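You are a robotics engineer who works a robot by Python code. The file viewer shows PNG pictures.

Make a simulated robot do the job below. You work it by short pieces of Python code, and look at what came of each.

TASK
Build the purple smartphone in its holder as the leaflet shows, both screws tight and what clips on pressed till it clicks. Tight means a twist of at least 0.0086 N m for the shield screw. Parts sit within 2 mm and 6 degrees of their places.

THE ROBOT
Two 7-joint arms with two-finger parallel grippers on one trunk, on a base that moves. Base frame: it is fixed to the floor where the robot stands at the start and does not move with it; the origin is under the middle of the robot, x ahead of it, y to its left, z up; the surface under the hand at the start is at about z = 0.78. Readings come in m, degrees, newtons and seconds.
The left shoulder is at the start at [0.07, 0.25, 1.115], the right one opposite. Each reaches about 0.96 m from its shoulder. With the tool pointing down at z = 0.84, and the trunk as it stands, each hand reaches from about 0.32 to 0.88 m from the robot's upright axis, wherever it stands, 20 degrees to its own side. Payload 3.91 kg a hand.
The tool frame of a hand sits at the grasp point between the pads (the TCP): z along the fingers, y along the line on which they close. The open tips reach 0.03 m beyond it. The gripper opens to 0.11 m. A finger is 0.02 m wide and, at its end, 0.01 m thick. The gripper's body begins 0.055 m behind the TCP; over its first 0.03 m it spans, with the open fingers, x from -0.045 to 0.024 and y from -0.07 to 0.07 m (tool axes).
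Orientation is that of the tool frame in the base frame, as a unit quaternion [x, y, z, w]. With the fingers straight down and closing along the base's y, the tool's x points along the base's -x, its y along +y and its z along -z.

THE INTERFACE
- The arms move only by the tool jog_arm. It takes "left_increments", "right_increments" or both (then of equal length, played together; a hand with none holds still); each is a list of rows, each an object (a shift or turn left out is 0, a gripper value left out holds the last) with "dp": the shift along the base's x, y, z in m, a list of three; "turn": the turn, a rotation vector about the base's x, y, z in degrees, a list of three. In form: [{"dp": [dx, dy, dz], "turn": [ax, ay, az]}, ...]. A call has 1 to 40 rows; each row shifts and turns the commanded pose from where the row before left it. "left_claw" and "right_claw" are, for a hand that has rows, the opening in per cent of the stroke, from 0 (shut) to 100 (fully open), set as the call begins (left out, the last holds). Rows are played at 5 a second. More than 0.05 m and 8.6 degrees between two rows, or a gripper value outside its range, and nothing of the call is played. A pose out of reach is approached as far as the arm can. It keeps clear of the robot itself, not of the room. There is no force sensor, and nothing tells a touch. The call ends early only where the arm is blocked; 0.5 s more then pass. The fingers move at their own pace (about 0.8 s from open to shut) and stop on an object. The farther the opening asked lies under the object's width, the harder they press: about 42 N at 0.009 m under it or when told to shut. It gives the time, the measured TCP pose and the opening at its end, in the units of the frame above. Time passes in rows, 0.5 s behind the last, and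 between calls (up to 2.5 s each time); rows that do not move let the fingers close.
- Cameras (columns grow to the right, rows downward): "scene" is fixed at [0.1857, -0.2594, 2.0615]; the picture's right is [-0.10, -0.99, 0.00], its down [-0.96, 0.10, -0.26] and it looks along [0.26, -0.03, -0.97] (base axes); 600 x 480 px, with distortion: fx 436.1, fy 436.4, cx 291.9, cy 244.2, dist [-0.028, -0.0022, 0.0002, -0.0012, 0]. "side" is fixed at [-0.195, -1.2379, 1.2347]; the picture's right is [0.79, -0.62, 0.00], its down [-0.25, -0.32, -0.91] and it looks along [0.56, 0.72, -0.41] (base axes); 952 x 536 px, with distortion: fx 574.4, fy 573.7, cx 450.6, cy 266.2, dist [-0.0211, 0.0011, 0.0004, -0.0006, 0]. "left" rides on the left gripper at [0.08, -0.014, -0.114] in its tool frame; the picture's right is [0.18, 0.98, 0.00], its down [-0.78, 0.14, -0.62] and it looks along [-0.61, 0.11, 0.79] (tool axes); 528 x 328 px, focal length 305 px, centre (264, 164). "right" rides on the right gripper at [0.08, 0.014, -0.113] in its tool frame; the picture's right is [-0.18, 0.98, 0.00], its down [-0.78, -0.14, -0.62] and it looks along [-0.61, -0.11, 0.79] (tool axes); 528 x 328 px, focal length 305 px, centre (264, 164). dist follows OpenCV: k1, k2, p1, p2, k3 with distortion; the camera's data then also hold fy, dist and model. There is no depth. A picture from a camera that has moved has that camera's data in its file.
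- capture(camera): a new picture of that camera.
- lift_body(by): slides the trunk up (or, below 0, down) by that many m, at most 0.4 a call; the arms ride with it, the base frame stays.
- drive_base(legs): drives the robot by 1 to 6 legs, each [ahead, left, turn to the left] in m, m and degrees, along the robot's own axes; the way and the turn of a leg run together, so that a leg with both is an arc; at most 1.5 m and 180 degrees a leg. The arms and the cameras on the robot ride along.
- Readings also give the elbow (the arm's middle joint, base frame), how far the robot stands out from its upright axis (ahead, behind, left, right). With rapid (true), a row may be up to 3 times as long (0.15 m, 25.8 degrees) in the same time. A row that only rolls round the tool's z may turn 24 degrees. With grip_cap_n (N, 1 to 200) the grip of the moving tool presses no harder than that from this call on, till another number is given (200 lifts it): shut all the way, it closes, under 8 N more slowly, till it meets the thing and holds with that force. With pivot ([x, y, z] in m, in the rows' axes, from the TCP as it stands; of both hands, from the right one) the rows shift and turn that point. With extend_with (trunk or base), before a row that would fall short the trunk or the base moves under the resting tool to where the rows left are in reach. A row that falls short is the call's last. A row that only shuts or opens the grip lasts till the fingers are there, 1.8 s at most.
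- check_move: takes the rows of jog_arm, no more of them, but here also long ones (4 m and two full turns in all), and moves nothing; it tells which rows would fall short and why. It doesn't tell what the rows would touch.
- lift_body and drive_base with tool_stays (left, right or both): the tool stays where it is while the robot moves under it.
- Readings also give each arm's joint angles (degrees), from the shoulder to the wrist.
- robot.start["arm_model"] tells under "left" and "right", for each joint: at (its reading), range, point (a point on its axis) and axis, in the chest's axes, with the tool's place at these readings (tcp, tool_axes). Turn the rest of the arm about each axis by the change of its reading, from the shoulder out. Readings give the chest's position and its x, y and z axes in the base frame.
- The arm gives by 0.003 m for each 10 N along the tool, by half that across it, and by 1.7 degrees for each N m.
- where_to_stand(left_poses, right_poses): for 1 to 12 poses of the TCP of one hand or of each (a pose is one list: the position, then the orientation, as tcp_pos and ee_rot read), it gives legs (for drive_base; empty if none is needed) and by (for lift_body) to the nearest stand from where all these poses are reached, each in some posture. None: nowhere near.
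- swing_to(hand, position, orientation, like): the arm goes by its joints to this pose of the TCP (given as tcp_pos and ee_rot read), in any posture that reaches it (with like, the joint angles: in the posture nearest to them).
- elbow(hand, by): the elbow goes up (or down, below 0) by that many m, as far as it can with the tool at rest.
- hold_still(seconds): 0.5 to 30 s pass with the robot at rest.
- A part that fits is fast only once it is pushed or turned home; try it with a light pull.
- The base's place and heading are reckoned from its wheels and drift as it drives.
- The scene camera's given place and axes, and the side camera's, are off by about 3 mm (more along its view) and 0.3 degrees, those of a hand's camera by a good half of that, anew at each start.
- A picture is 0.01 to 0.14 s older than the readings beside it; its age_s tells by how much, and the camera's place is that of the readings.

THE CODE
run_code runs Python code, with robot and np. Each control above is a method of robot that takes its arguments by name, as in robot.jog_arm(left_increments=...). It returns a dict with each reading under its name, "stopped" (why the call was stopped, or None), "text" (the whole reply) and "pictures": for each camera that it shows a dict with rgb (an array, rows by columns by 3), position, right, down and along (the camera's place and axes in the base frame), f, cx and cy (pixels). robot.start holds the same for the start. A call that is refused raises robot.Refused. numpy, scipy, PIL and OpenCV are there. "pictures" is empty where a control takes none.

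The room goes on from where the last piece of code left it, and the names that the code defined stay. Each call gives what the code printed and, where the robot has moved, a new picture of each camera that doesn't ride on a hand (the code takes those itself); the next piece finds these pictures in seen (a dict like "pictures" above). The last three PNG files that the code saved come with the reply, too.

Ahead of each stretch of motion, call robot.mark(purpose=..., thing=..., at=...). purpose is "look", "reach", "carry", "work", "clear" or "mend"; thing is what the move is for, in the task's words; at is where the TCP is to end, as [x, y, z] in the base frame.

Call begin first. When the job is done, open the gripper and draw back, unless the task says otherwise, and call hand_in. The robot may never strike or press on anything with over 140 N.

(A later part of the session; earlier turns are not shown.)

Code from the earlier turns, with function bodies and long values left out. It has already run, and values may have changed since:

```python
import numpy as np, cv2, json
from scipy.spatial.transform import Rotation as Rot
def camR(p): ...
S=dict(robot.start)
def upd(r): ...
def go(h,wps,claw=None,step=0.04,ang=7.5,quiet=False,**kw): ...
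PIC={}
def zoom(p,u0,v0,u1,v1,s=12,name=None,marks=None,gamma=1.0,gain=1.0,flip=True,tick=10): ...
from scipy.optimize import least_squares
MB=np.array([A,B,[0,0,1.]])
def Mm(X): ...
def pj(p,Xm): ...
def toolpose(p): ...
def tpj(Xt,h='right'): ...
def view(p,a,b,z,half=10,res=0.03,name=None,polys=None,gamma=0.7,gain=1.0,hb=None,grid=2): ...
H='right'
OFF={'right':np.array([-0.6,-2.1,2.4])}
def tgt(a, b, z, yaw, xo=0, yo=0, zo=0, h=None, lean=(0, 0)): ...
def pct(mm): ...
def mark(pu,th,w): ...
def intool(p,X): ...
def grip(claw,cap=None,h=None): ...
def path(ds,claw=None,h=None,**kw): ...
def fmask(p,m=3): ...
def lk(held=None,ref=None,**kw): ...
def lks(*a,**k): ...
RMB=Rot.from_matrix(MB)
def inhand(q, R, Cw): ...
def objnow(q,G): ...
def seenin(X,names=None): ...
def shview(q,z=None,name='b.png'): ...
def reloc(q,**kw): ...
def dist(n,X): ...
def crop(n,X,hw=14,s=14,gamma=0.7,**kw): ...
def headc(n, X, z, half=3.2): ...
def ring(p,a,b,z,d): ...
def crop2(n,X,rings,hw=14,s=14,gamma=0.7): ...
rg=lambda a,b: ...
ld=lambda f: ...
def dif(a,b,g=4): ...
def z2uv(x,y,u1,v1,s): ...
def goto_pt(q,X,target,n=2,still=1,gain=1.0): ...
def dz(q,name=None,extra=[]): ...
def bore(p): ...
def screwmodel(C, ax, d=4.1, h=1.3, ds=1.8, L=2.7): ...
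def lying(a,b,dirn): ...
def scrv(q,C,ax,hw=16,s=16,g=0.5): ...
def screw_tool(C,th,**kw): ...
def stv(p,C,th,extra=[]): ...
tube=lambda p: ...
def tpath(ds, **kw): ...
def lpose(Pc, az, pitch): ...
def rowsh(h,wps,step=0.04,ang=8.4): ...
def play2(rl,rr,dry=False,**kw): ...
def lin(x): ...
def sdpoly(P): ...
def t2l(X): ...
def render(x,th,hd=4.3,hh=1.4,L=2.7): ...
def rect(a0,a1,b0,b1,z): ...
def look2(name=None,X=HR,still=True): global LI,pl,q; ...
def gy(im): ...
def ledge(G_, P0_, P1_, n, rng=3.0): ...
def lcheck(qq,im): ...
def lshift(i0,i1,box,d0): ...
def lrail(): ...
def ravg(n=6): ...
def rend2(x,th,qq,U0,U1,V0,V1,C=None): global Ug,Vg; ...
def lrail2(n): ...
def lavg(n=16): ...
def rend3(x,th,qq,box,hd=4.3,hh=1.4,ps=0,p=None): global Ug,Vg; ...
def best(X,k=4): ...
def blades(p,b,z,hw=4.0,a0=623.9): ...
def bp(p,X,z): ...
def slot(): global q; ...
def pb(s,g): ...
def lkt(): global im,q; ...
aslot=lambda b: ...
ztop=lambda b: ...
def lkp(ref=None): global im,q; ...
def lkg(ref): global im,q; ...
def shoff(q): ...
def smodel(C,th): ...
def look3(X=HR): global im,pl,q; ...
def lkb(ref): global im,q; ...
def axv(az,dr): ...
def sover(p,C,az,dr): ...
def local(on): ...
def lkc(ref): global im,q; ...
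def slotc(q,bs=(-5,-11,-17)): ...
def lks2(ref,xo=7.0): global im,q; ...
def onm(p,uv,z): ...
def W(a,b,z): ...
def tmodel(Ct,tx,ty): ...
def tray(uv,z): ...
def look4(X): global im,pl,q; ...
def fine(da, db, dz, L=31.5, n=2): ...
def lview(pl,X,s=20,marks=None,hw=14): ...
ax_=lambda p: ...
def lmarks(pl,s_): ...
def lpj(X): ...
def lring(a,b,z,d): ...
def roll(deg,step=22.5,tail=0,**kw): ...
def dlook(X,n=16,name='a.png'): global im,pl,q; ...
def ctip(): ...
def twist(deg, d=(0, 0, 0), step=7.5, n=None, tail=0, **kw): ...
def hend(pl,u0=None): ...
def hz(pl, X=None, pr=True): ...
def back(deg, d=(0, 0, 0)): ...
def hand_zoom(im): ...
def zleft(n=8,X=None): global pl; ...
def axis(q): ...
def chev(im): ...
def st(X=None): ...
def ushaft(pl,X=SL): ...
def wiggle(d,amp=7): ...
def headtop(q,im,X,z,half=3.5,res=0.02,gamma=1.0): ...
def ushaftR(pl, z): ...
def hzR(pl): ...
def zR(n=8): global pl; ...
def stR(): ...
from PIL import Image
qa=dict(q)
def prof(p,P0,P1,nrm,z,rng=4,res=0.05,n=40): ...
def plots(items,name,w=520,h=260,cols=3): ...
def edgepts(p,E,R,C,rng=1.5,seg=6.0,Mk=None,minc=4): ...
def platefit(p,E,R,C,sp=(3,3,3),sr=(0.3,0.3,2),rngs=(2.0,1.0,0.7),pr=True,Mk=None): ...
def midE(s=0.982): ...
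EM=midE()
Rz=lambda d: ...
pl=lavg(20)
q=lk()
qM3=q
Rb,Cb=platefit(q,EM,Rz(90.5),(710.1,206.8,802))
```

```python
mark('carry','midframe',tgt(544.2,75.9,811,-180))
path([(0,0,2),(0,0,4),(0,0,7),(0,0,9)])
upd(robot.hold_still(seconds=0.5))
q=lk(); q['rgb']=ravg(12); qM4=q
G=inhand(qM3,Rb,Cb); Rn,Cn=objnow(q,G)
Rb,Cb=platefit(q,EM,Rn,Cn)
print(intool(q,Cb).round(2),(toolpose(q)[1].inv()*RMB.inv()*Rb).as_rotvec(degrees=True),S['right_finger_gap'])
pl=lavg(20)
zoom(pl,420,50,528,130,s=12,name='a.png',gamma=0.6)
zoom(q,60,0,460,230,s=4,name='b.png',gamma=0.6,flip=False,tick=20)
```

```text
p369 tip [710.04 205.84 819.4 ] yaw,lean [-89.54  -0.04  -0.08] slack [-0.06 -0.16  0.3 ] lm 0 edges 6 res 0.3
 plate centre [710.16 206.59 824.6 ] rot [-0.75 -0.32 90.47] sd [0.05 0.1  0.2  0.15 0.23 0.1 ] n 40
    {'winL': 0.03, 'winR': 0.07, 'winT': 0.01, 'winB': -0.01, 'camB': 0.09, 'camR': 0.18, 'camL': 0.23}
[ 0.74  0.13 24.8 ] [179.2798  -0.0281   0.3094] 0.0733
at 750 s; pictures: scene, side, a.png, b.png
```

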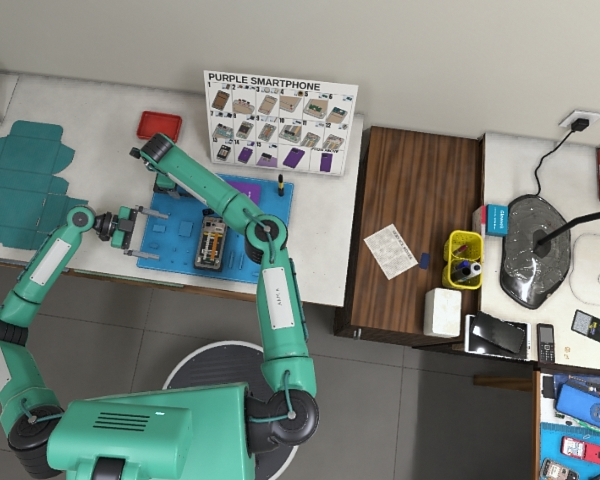

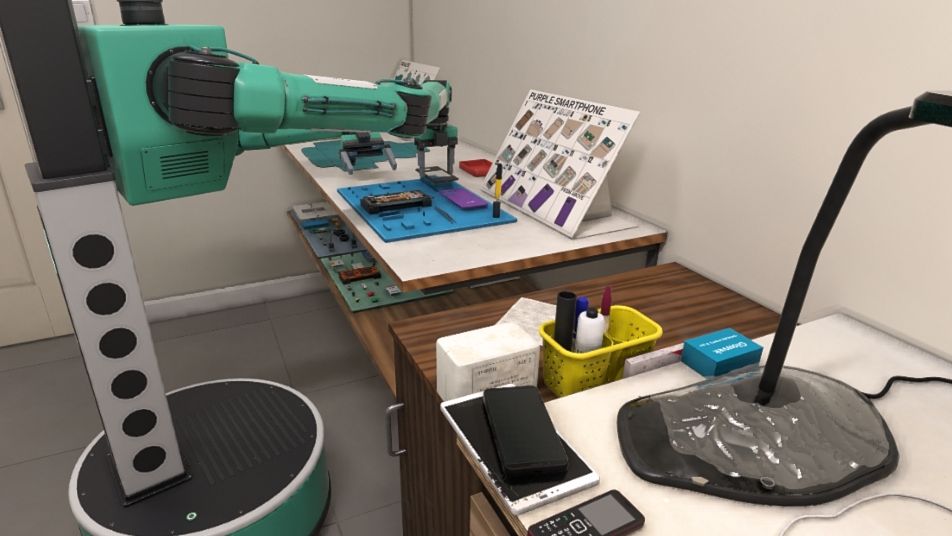

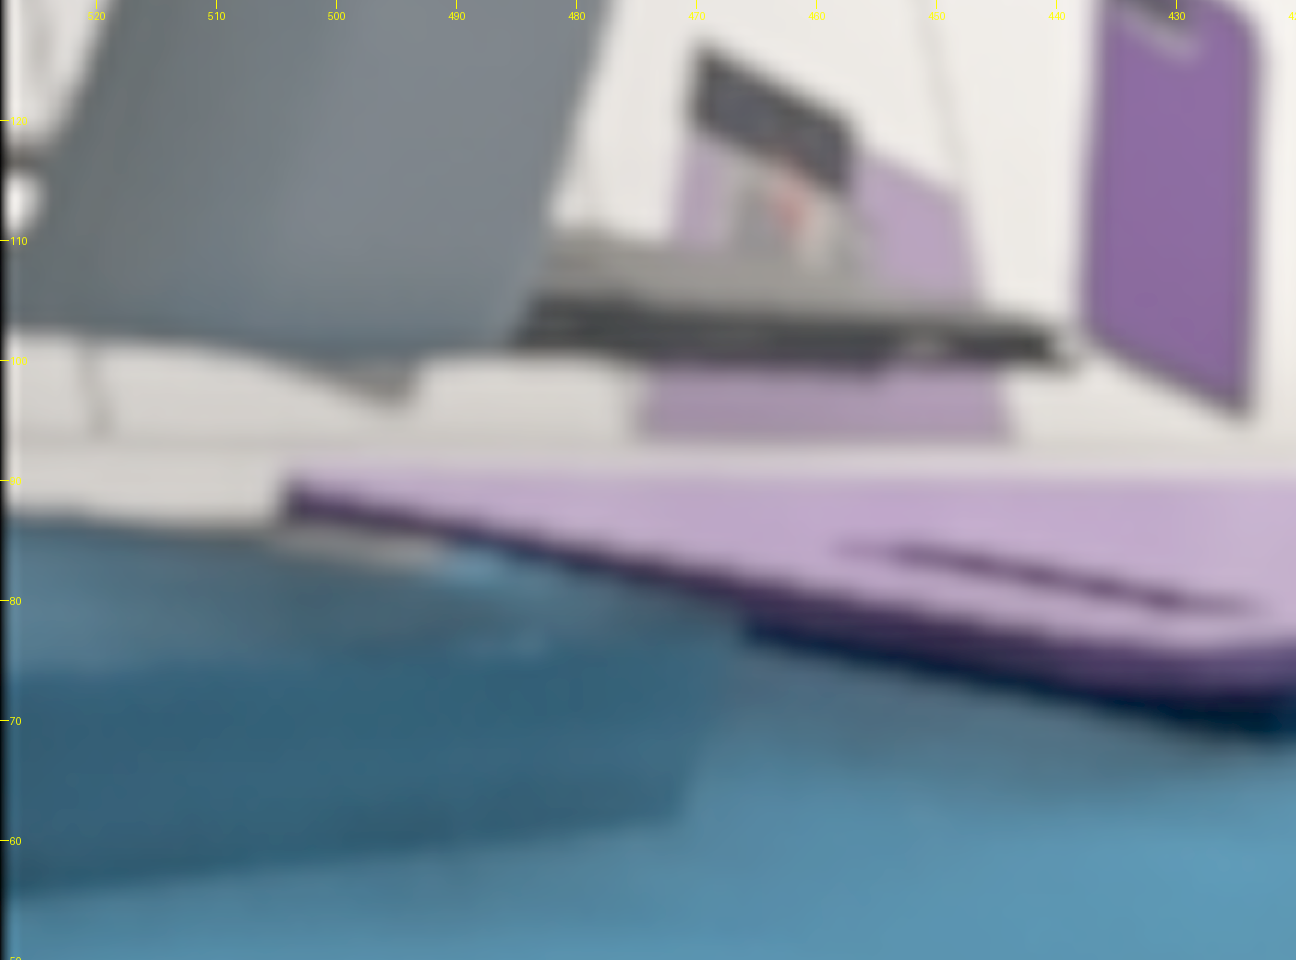

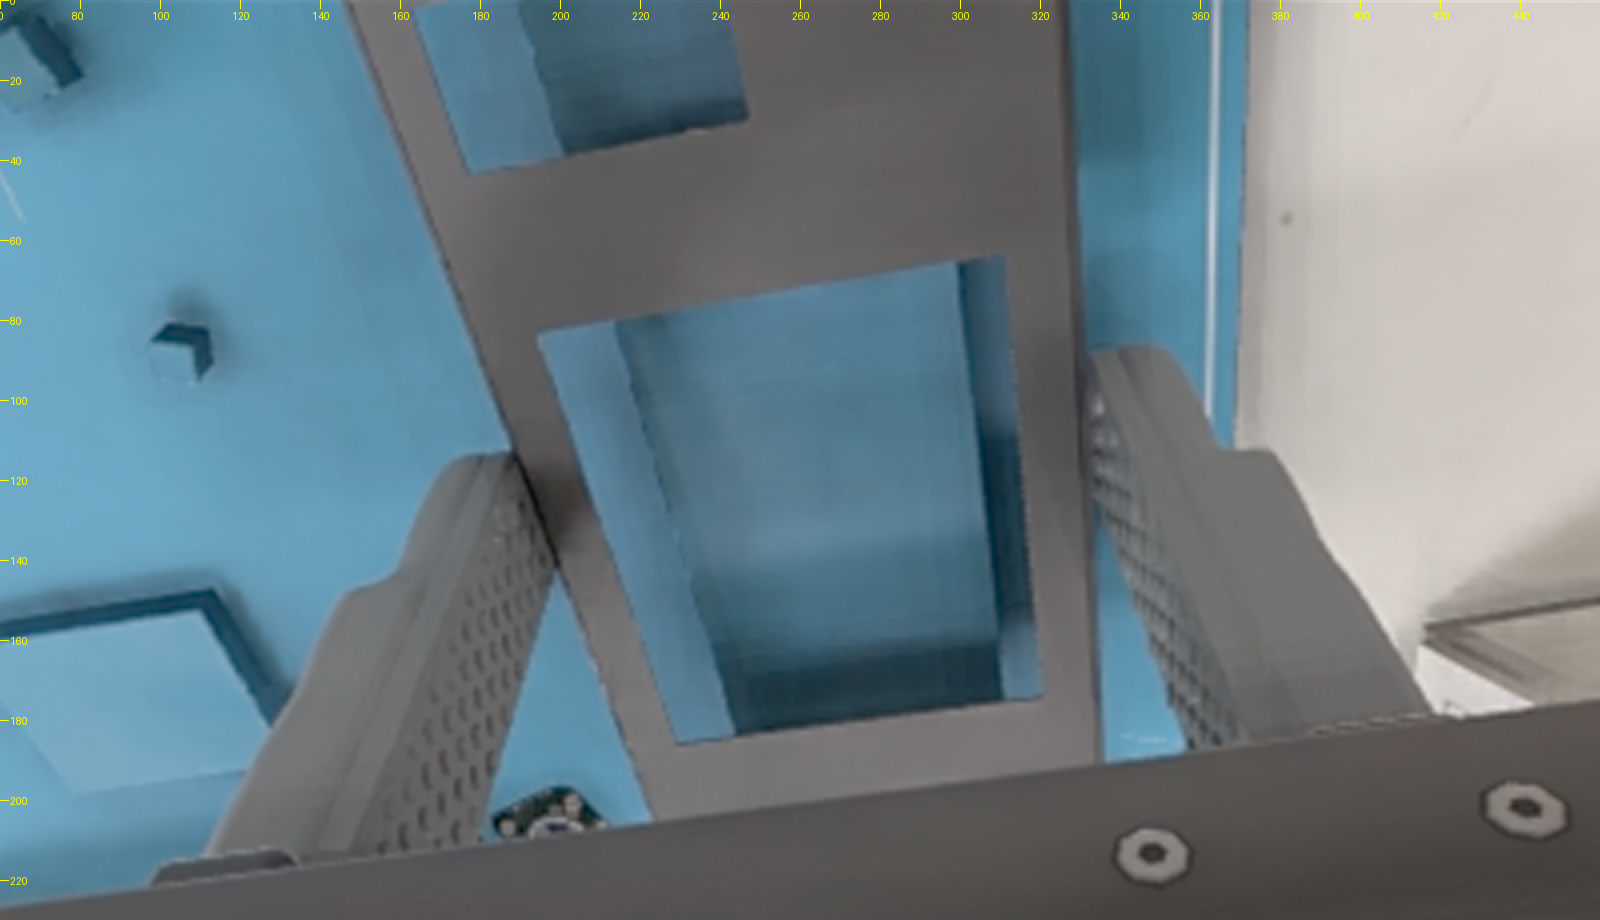

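```python
Gm=(Rot.from_rotvec([179.6,0.05,0.0],degrees=True),np.array([0.8,0.08,24.8]))
OFF[H]=np.array([0.2,-1.0,4.9])
w1=tgt(700,165,832,-102); w2=tgt(665,115,834,-128); w3=tgt(600,84,830,-160)
OFFs=OFF[H].copy(); OFF[H]=np.array([-0.3,-1.0,5.3])
w4=tgt(550,76,824,-178); w5=tgt(543.4,75.9,819.5,-180)
go(H,[w1+(0.02,),w2+(0.025,),w3+(0.025,),w4+(0.02,),w5+(0.005,)],ang=8)
def midpoly(G,m=3):
    return tpj(G[0].apply(np.array([[x,y,0] for x in(-76-m,76+m) for y in(-37.2-m,37.2+m)]))+G[1])
q=lks(held=midpoly(Gm),fe=False,sp=1.0); q['rgb']=ravg(12); qM5=q
print([o[0] for o in q['lo']])
Rn,Cn=objnow(q,Gm); print(Cn.round(2),Rn.as_rotvec(degrees=True).round(2))
pl=lavg(20)
zoom(pl,170,20,390,110,s=8,name='a.png',gamma=0.6)
zoom(q,0,0,528,240,s=3,name='b.png',gamma=0.6,flip=False,tick=20)
```

```text
right t 754.4 pos [ 0.5447 -0.0554  0.8493] err mm [-1.6 -0.4  5.1] rot err [ 0.13  0.1  -0.21] gap 0.0733 stopped None
  p370 tip [542.57  75.45 819.49] yaw,lean [179.89  -0.06   0.04] slack [-0.83 -0.45 -0.01] lm 12 edges 0 res 0.77
['scr2', 'kb1', 'kb2', 'kli', 'kb3b_9', 'kb4_9', 'kb1_9', 'kb2_9', 'kli_9', 'lensB', 'scr3', 'bat4']
[543.37  75.36 824.69] [-0.36  0.06 -0.14]
at 755 s; pictures: scene, side, a.png, b.png
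```

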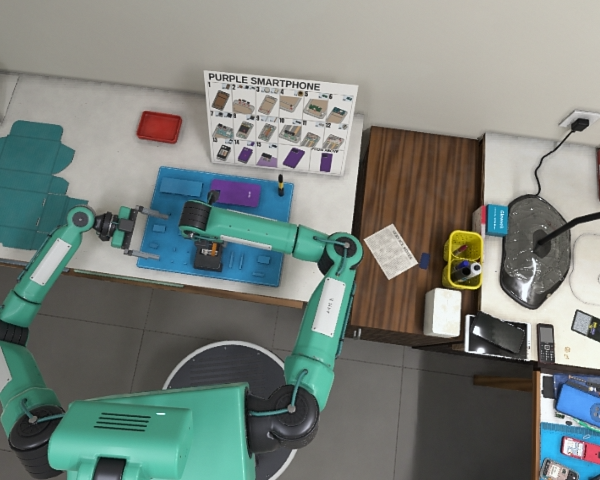

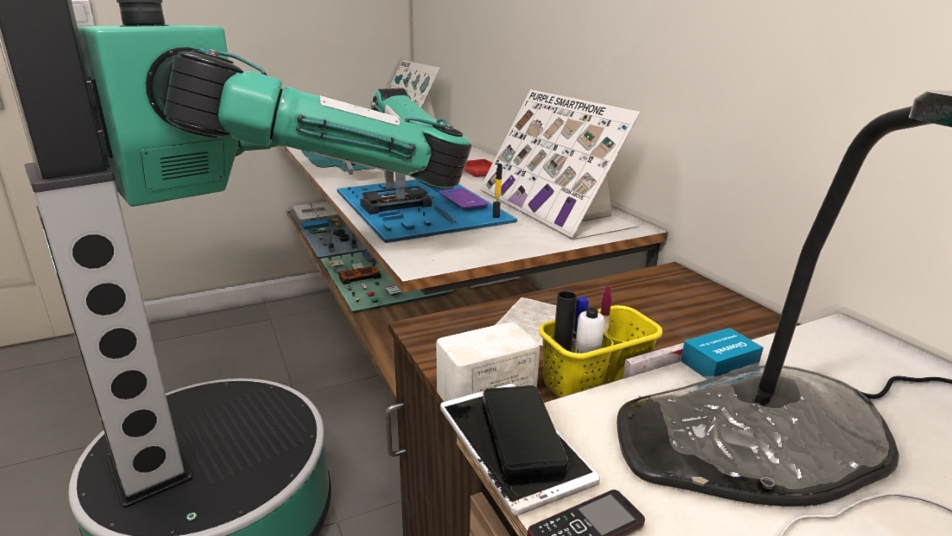

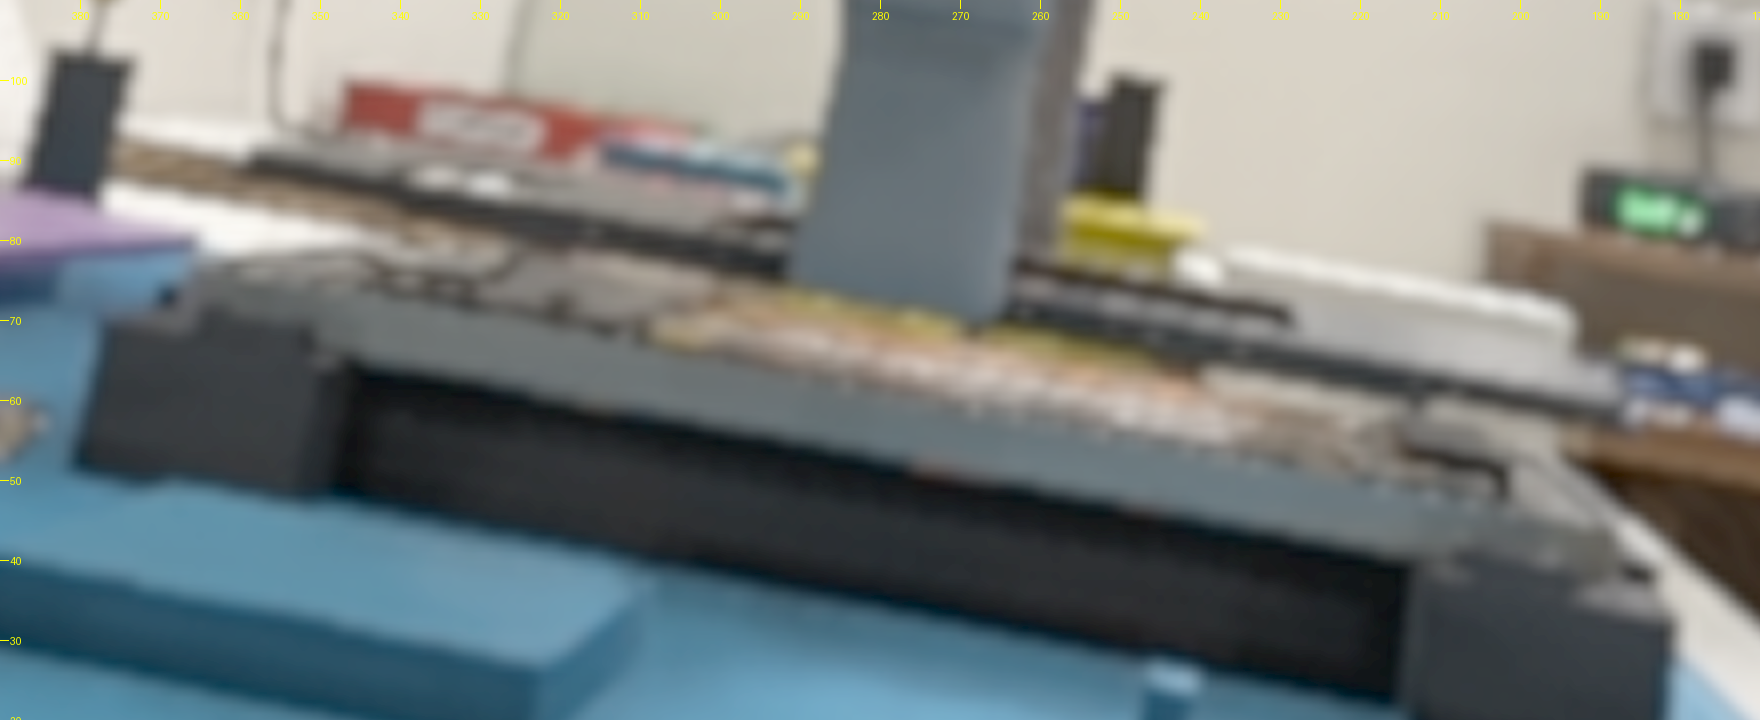

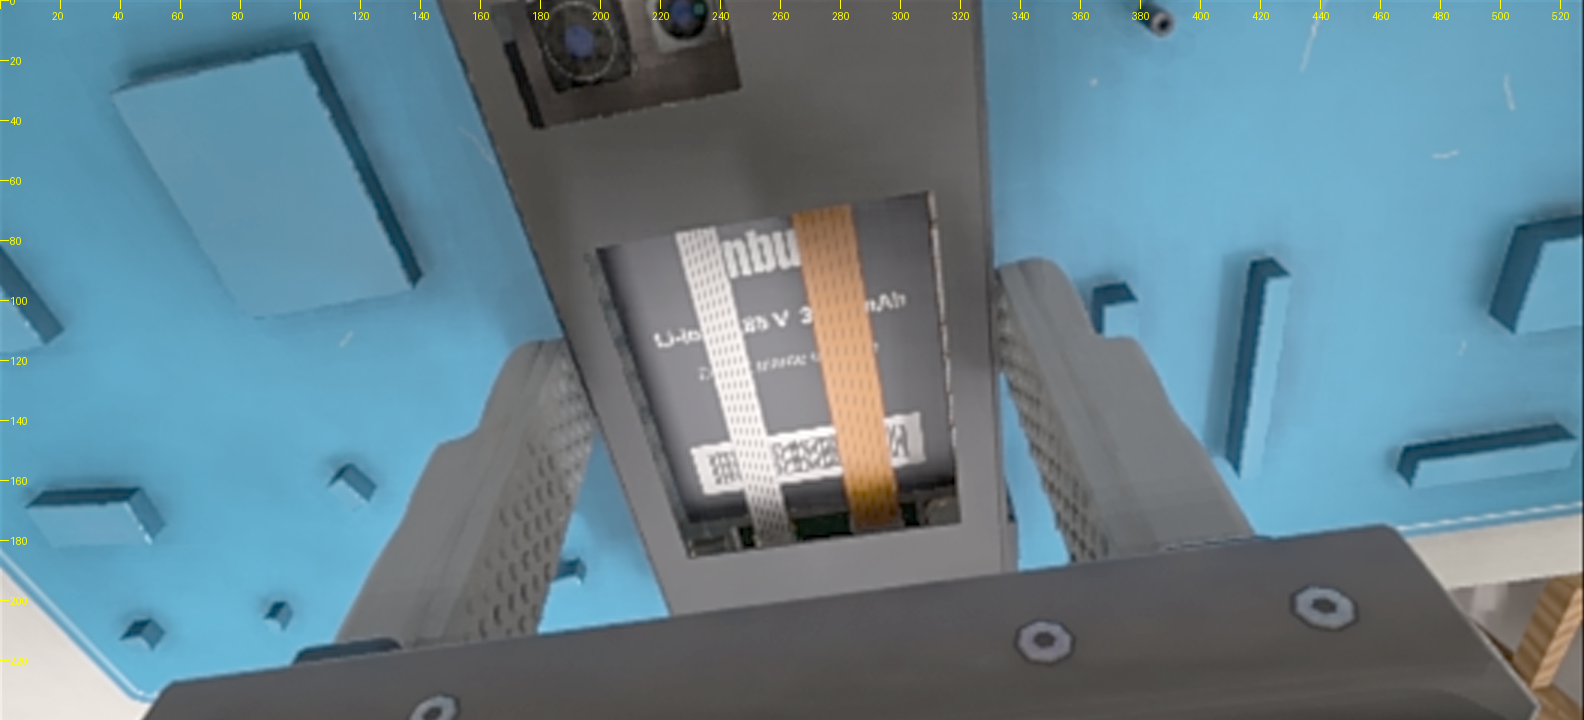

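```python
path([(0.45,0.3,-3),(0.45,0.25,-3)])
q=lks(fe=False,sp=1.0,d0=(-0.6,-0.4,0)); q['rgb']=ravg(12); qM6=q
print([o[0] for o in q['lo']])
Rn,Cn=objnow(q,Gm); print(Cn.round(2),Rn.as_rotvec(degrees=True).round(2))
pl=lavg(24)
zoom(pl,170,20,390,110,s=8,name='a.png',gamma=0.6)
view(q,560,76,Cn[2]-1,half=55,hb=48,res=0.09,name='b.png',grid=5,gamma=0.55,polys=[[(467.45,38.78),(620.98,38.78),(620.98,113.02),(467.45,113.02)]])
```

```text
p371 tip [543.44  76.44 813.15] yaw,lean [179.84  -0.12   0.16] slack [-0.86 -0.01 -0.35] lm 12 edges 0 res 0.66
['scr2', 'kb1', 'kb2', 'kli', 'kb3b_9', 'kb4_9', 'kb1_9', 'kb2_9', 'kli_9', 'lensB', 'scr3', 'bat4']
[544.25  76.34 818.34] [-0.24  0.12 -0.19]
at 756 s; pictures: scene, side, a.png, b.png
```

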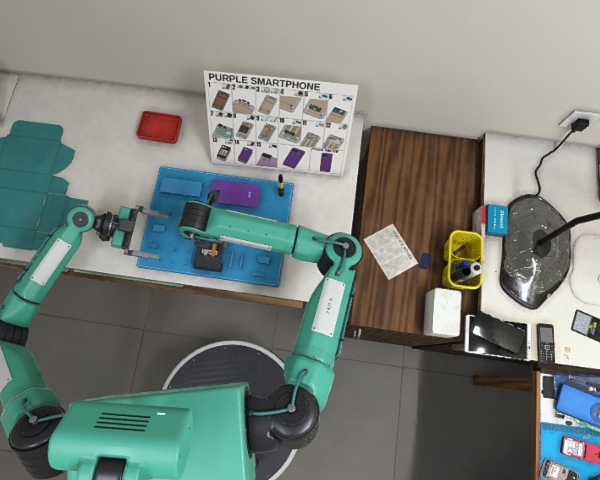

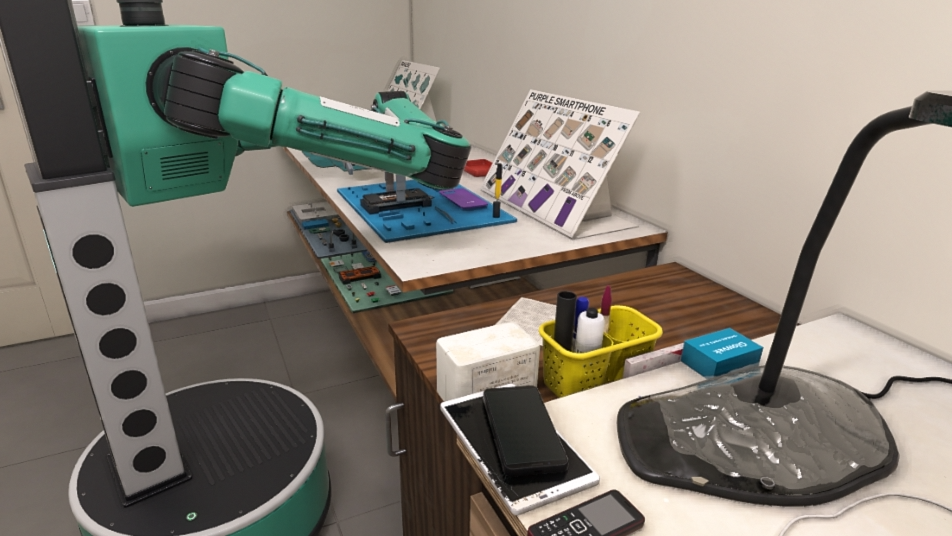

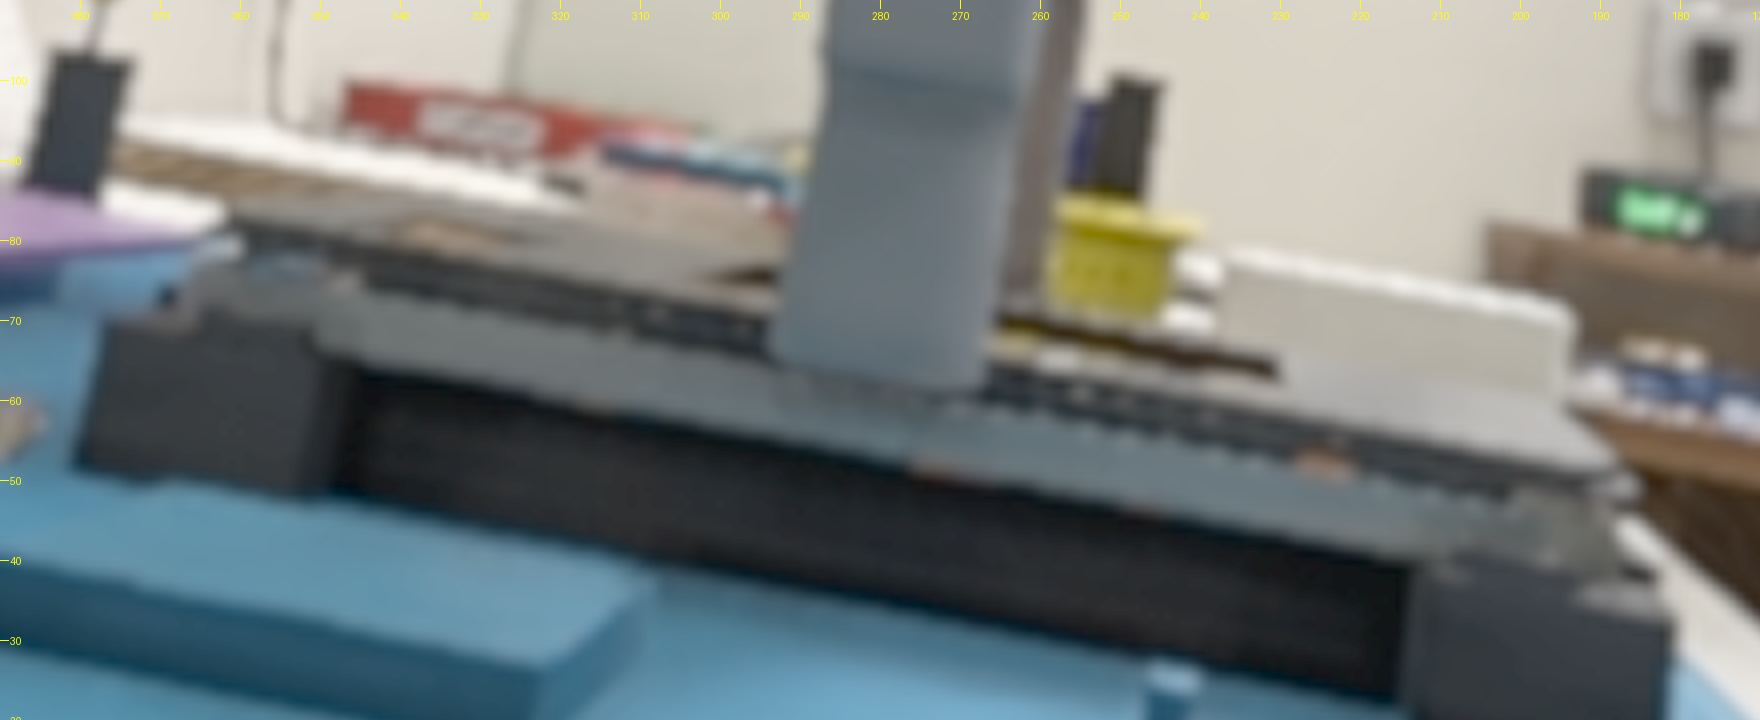

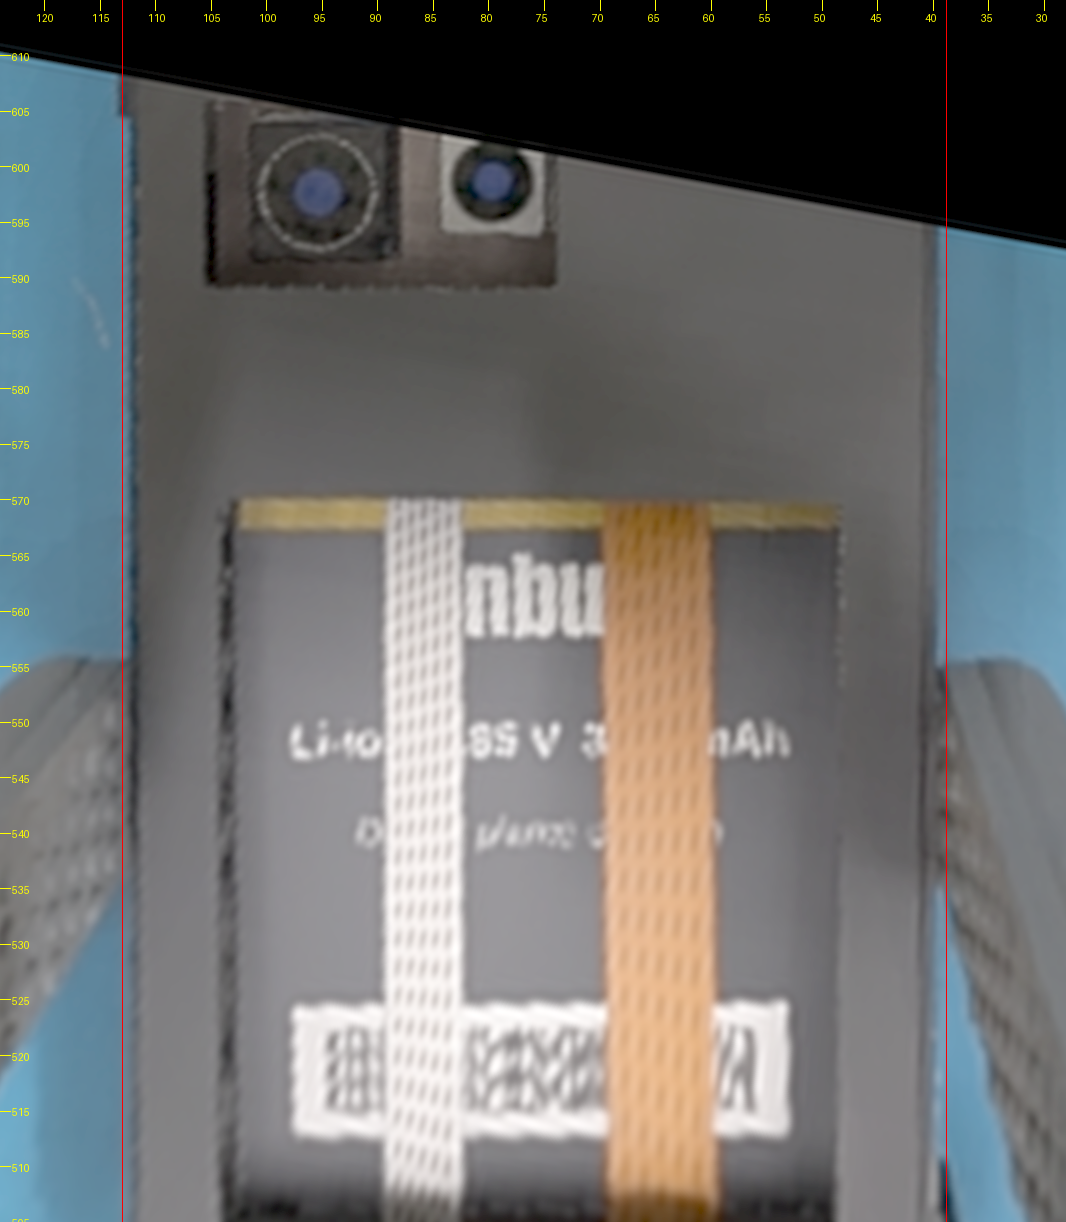

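```python
pl=lavg(40); PIC['l_mid1']=pl; l0=PIC['l_mid0']
i1=zoom(pl,335,60,385,95,s=16,gamma=0.7,tick=5); i2=zoom(pl,170,28,220,63,s=16,gamma=0.7,tick=5)
i3=zoom(l0,335,60,385,95,s=16,gamma=0.7,tick=5); i4=zoom(l0,170,28,220,63,s=16,gamma=0.7,tick=5)
Image.fromarray(np.vstack([np.hstack([np.array(i1),np.array(i2)]),np.hstack([np.array(i3),np.array(i4)])])).save('a.png')
def outline(ca,cb,L,Wd,r,z,n=8):
    pts=[]
    for sa,sb,t0 in [(1,1,0),(-1,1,90),(-1,-1,180),(1,-1,270)]:
        for t in np.radians(t0+np.linspace(0,90,n)): pts.append((ca+sa*(L/2-r)+r*np.cos(t),cb+sb*(Wd/2-r)+r*np.sin(t),z))
    return np.array(pts)
for z in (805,811.25,814.5,817):
    uv=pj(pl,outline(544.2,75.9,153.5,74.2,9,z,30)); print(z,uv[uv[:,0].argmax()].round(1),uv[uv[:,0].argmin()].round(1))
```

```text
805 [372.7  66.6] [190.3  32. ]
811.25 [370.9  74.2] [189.4  40.3]
814.5 [370.   78.1] [189.   44.5]
817 [369.3  81.1] [188.6  47.8]
at 756 s; pictures: a.png
```

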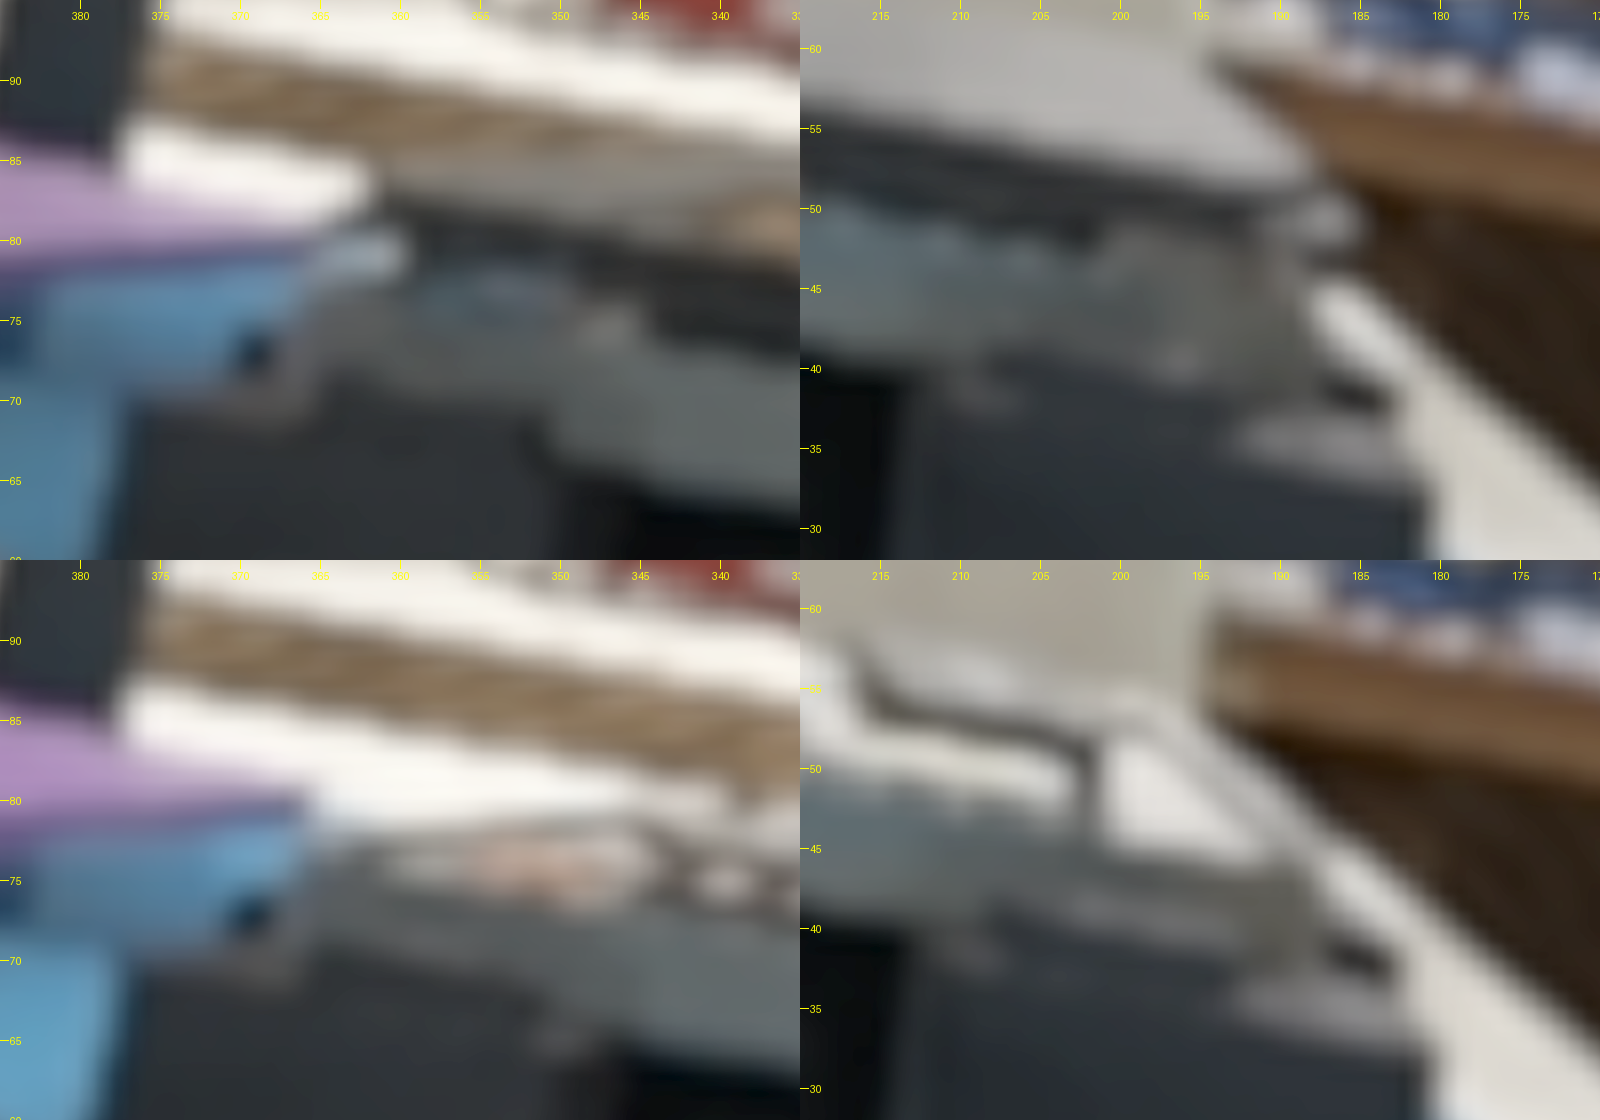

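```python
path([(0.9,-0.1,-0.6),(0,0,-1.2)])
q=lks(fe=False,sp=1.0,d0=(-0.6,-0.2,0)); q['rgb']=ravg(12); qM7=q
Gm=(Gm[0],np.array([0.0,0.0,26.0]))
Rn,Cn=objnow(q,Gm); print(Cn.round(2),Rn.as_rotvec(degrees=True).round(2),S['right_finger_gap'])
pl=lavg(30); PIC['l_mid2']=pl
def ends(pl,name='a.png'):
    i1=zoom(pl,335,60,385,95,s=16,gamma=0.7,tick=5); i2=zoom(pl,170,28,220,63,s=16,gamma=0.7,tick=5); i3=zoom(pl,175,25,375,95,s=8,gamma=0.6)
    Image.fromarray(np.vstack([np.hstack([np.array(i1),np.array(i2)]),np.array(i3)])).save(name)
ends(pl)
view(q,560,76,Cn[2],half=55,hb=48,res=0.09,name='b.png',grid=5,gamma=0.55,polys=[[(467.45,38.78),(620.98,38.78),(620.98,113.02),(467.45,113.02)]])
```

```text
p372 tip [543.95  75.83 811.56] yaw,lean [179.87  -0.05   0.1 ] slack [-1.25 -0.52 -0.14] lm 13 edges 0 res 0.81
[543.96  75.82 815.56] [-0.3   0.05 -0.16] 0.0733
at 757 s; pictures: scene, side, a.png, b.png
```

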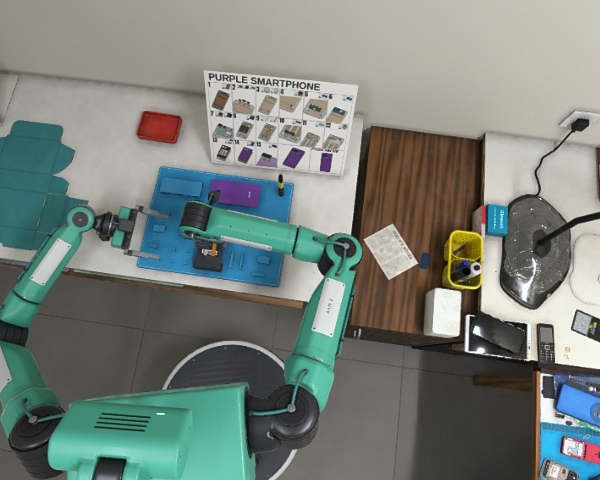

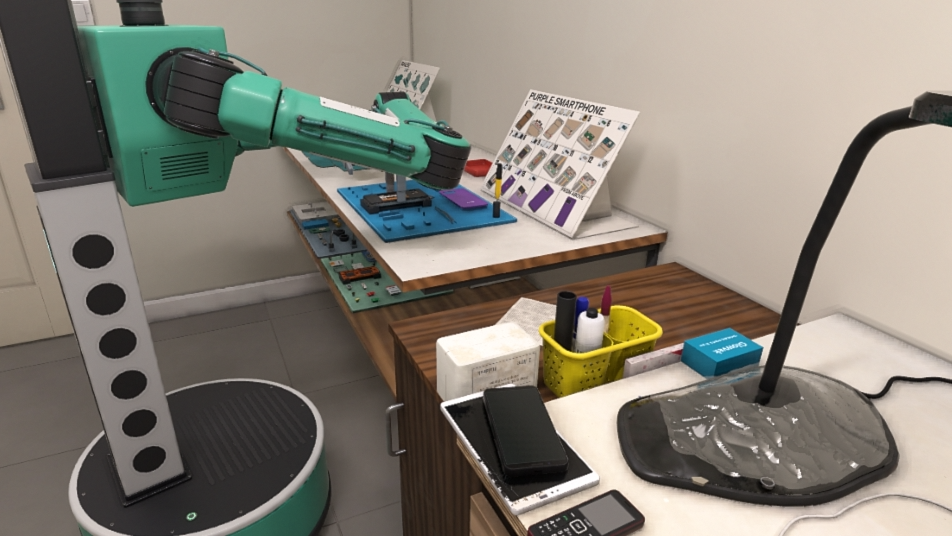

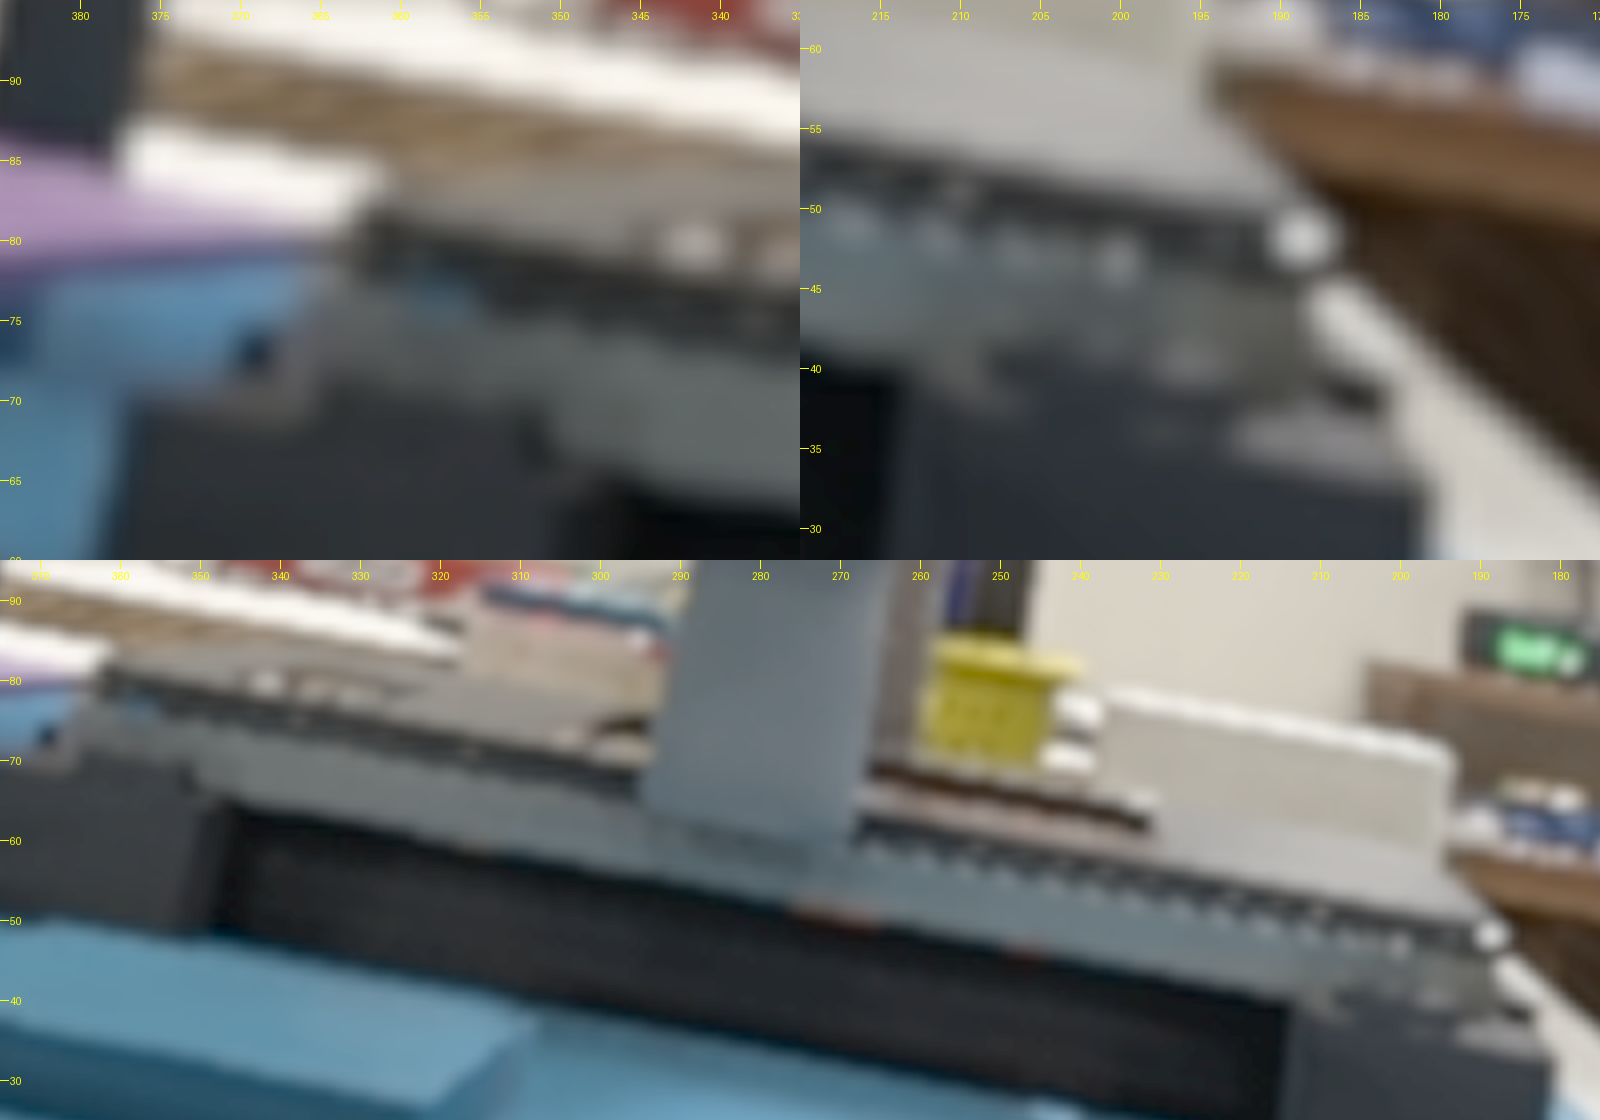

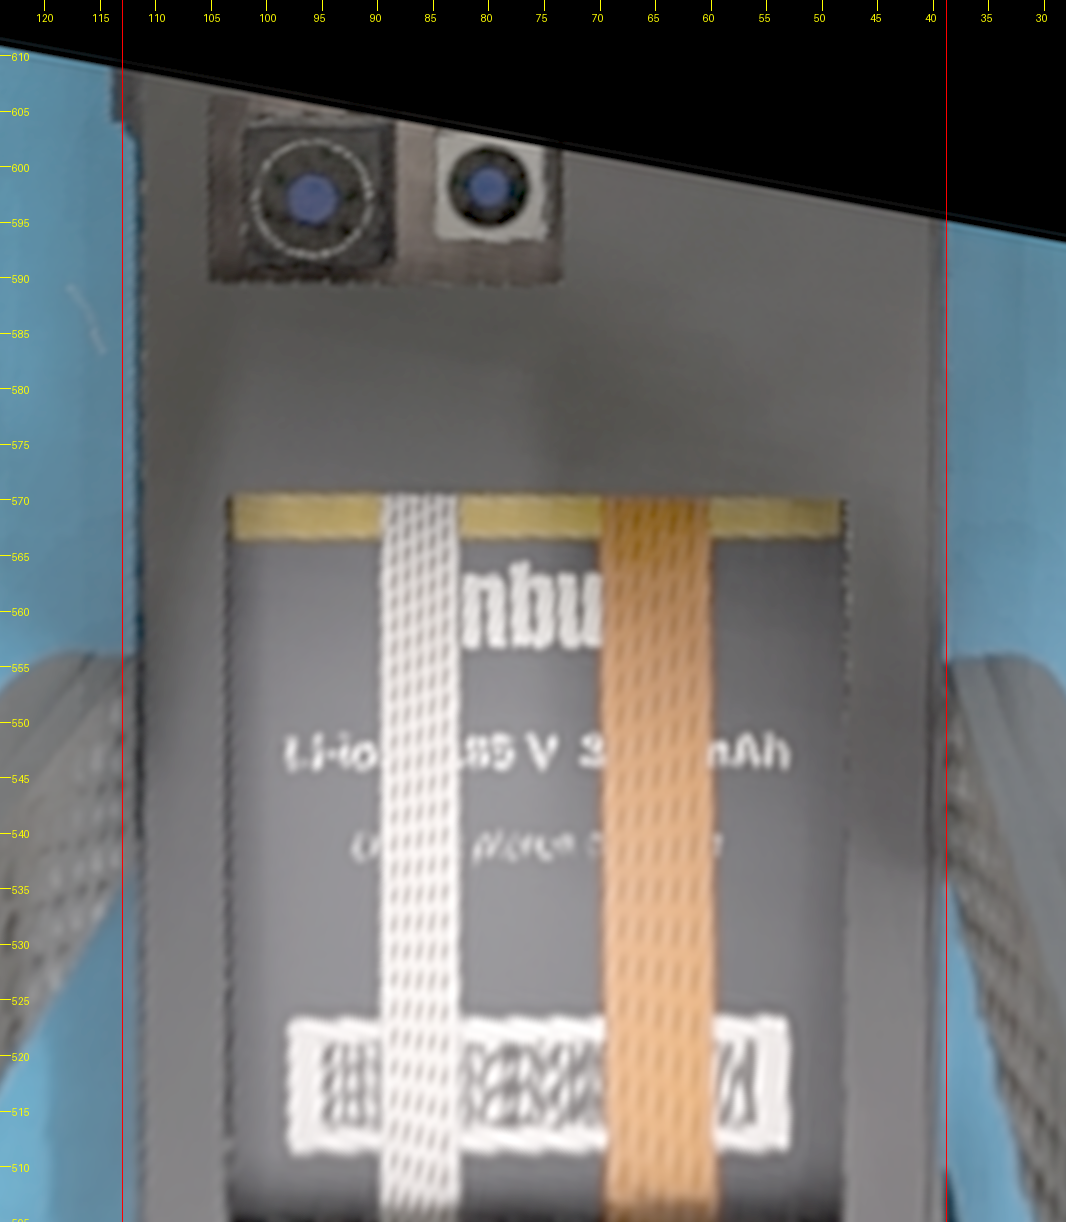

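```python
path([(0.2,0.25,-0.8),(0,0,-1.0)])
q=lks(fe=False,sp=1.0,d0=(-1,-0.4,0.3)); q['rgb']=ravg(12); qM8=q
Rn,Cn=objnow(q,Gm); print(Cn.round(2),Rn.as_rotvec(degrees=True).round(2),S['right_finger_gap'])
EM=midE(0.99); Rb,Cb=platefit(q,EM,Rn,Cn,sp=(1,1,1),rngs=(0.9,0.7))
pl=lavg(30); PIC['l_mid3']=pl
ends(pl)
view(q,560,76,Cn[2],half=55,hb=48,res=0.09,name='b.png',grid=5,gamma=0.55,polys=[[(467.45,38.78),(620.98,38.78),(620.98,113.02),(467.45,113.02)]])
```

```text
p373 tip [543.87  76.06 811.26] yaw,lean [179.86  -0.    -0.01] slack [-1.53 -0.54  1.36] lm 13 edges 0 res 0.95
[543.87  76.06 815.26] [-0.41  0.   -0.17] 0.0733
 plate centre [544.23  76.12 815.87] rot [-0.53 -0.09 -0.17] sd [0.07 0.04 0.14 0.19 0.11 0.06] n 39
    {'winL': -0.04, 'winR': -0.02, 'winT': -0.02, 'winB': 0.02, 'camB': -0.11, 'camR': 0.05, 'camL': 0.14}
at 758 s; pictures: scene, side, a.png, b.png
```

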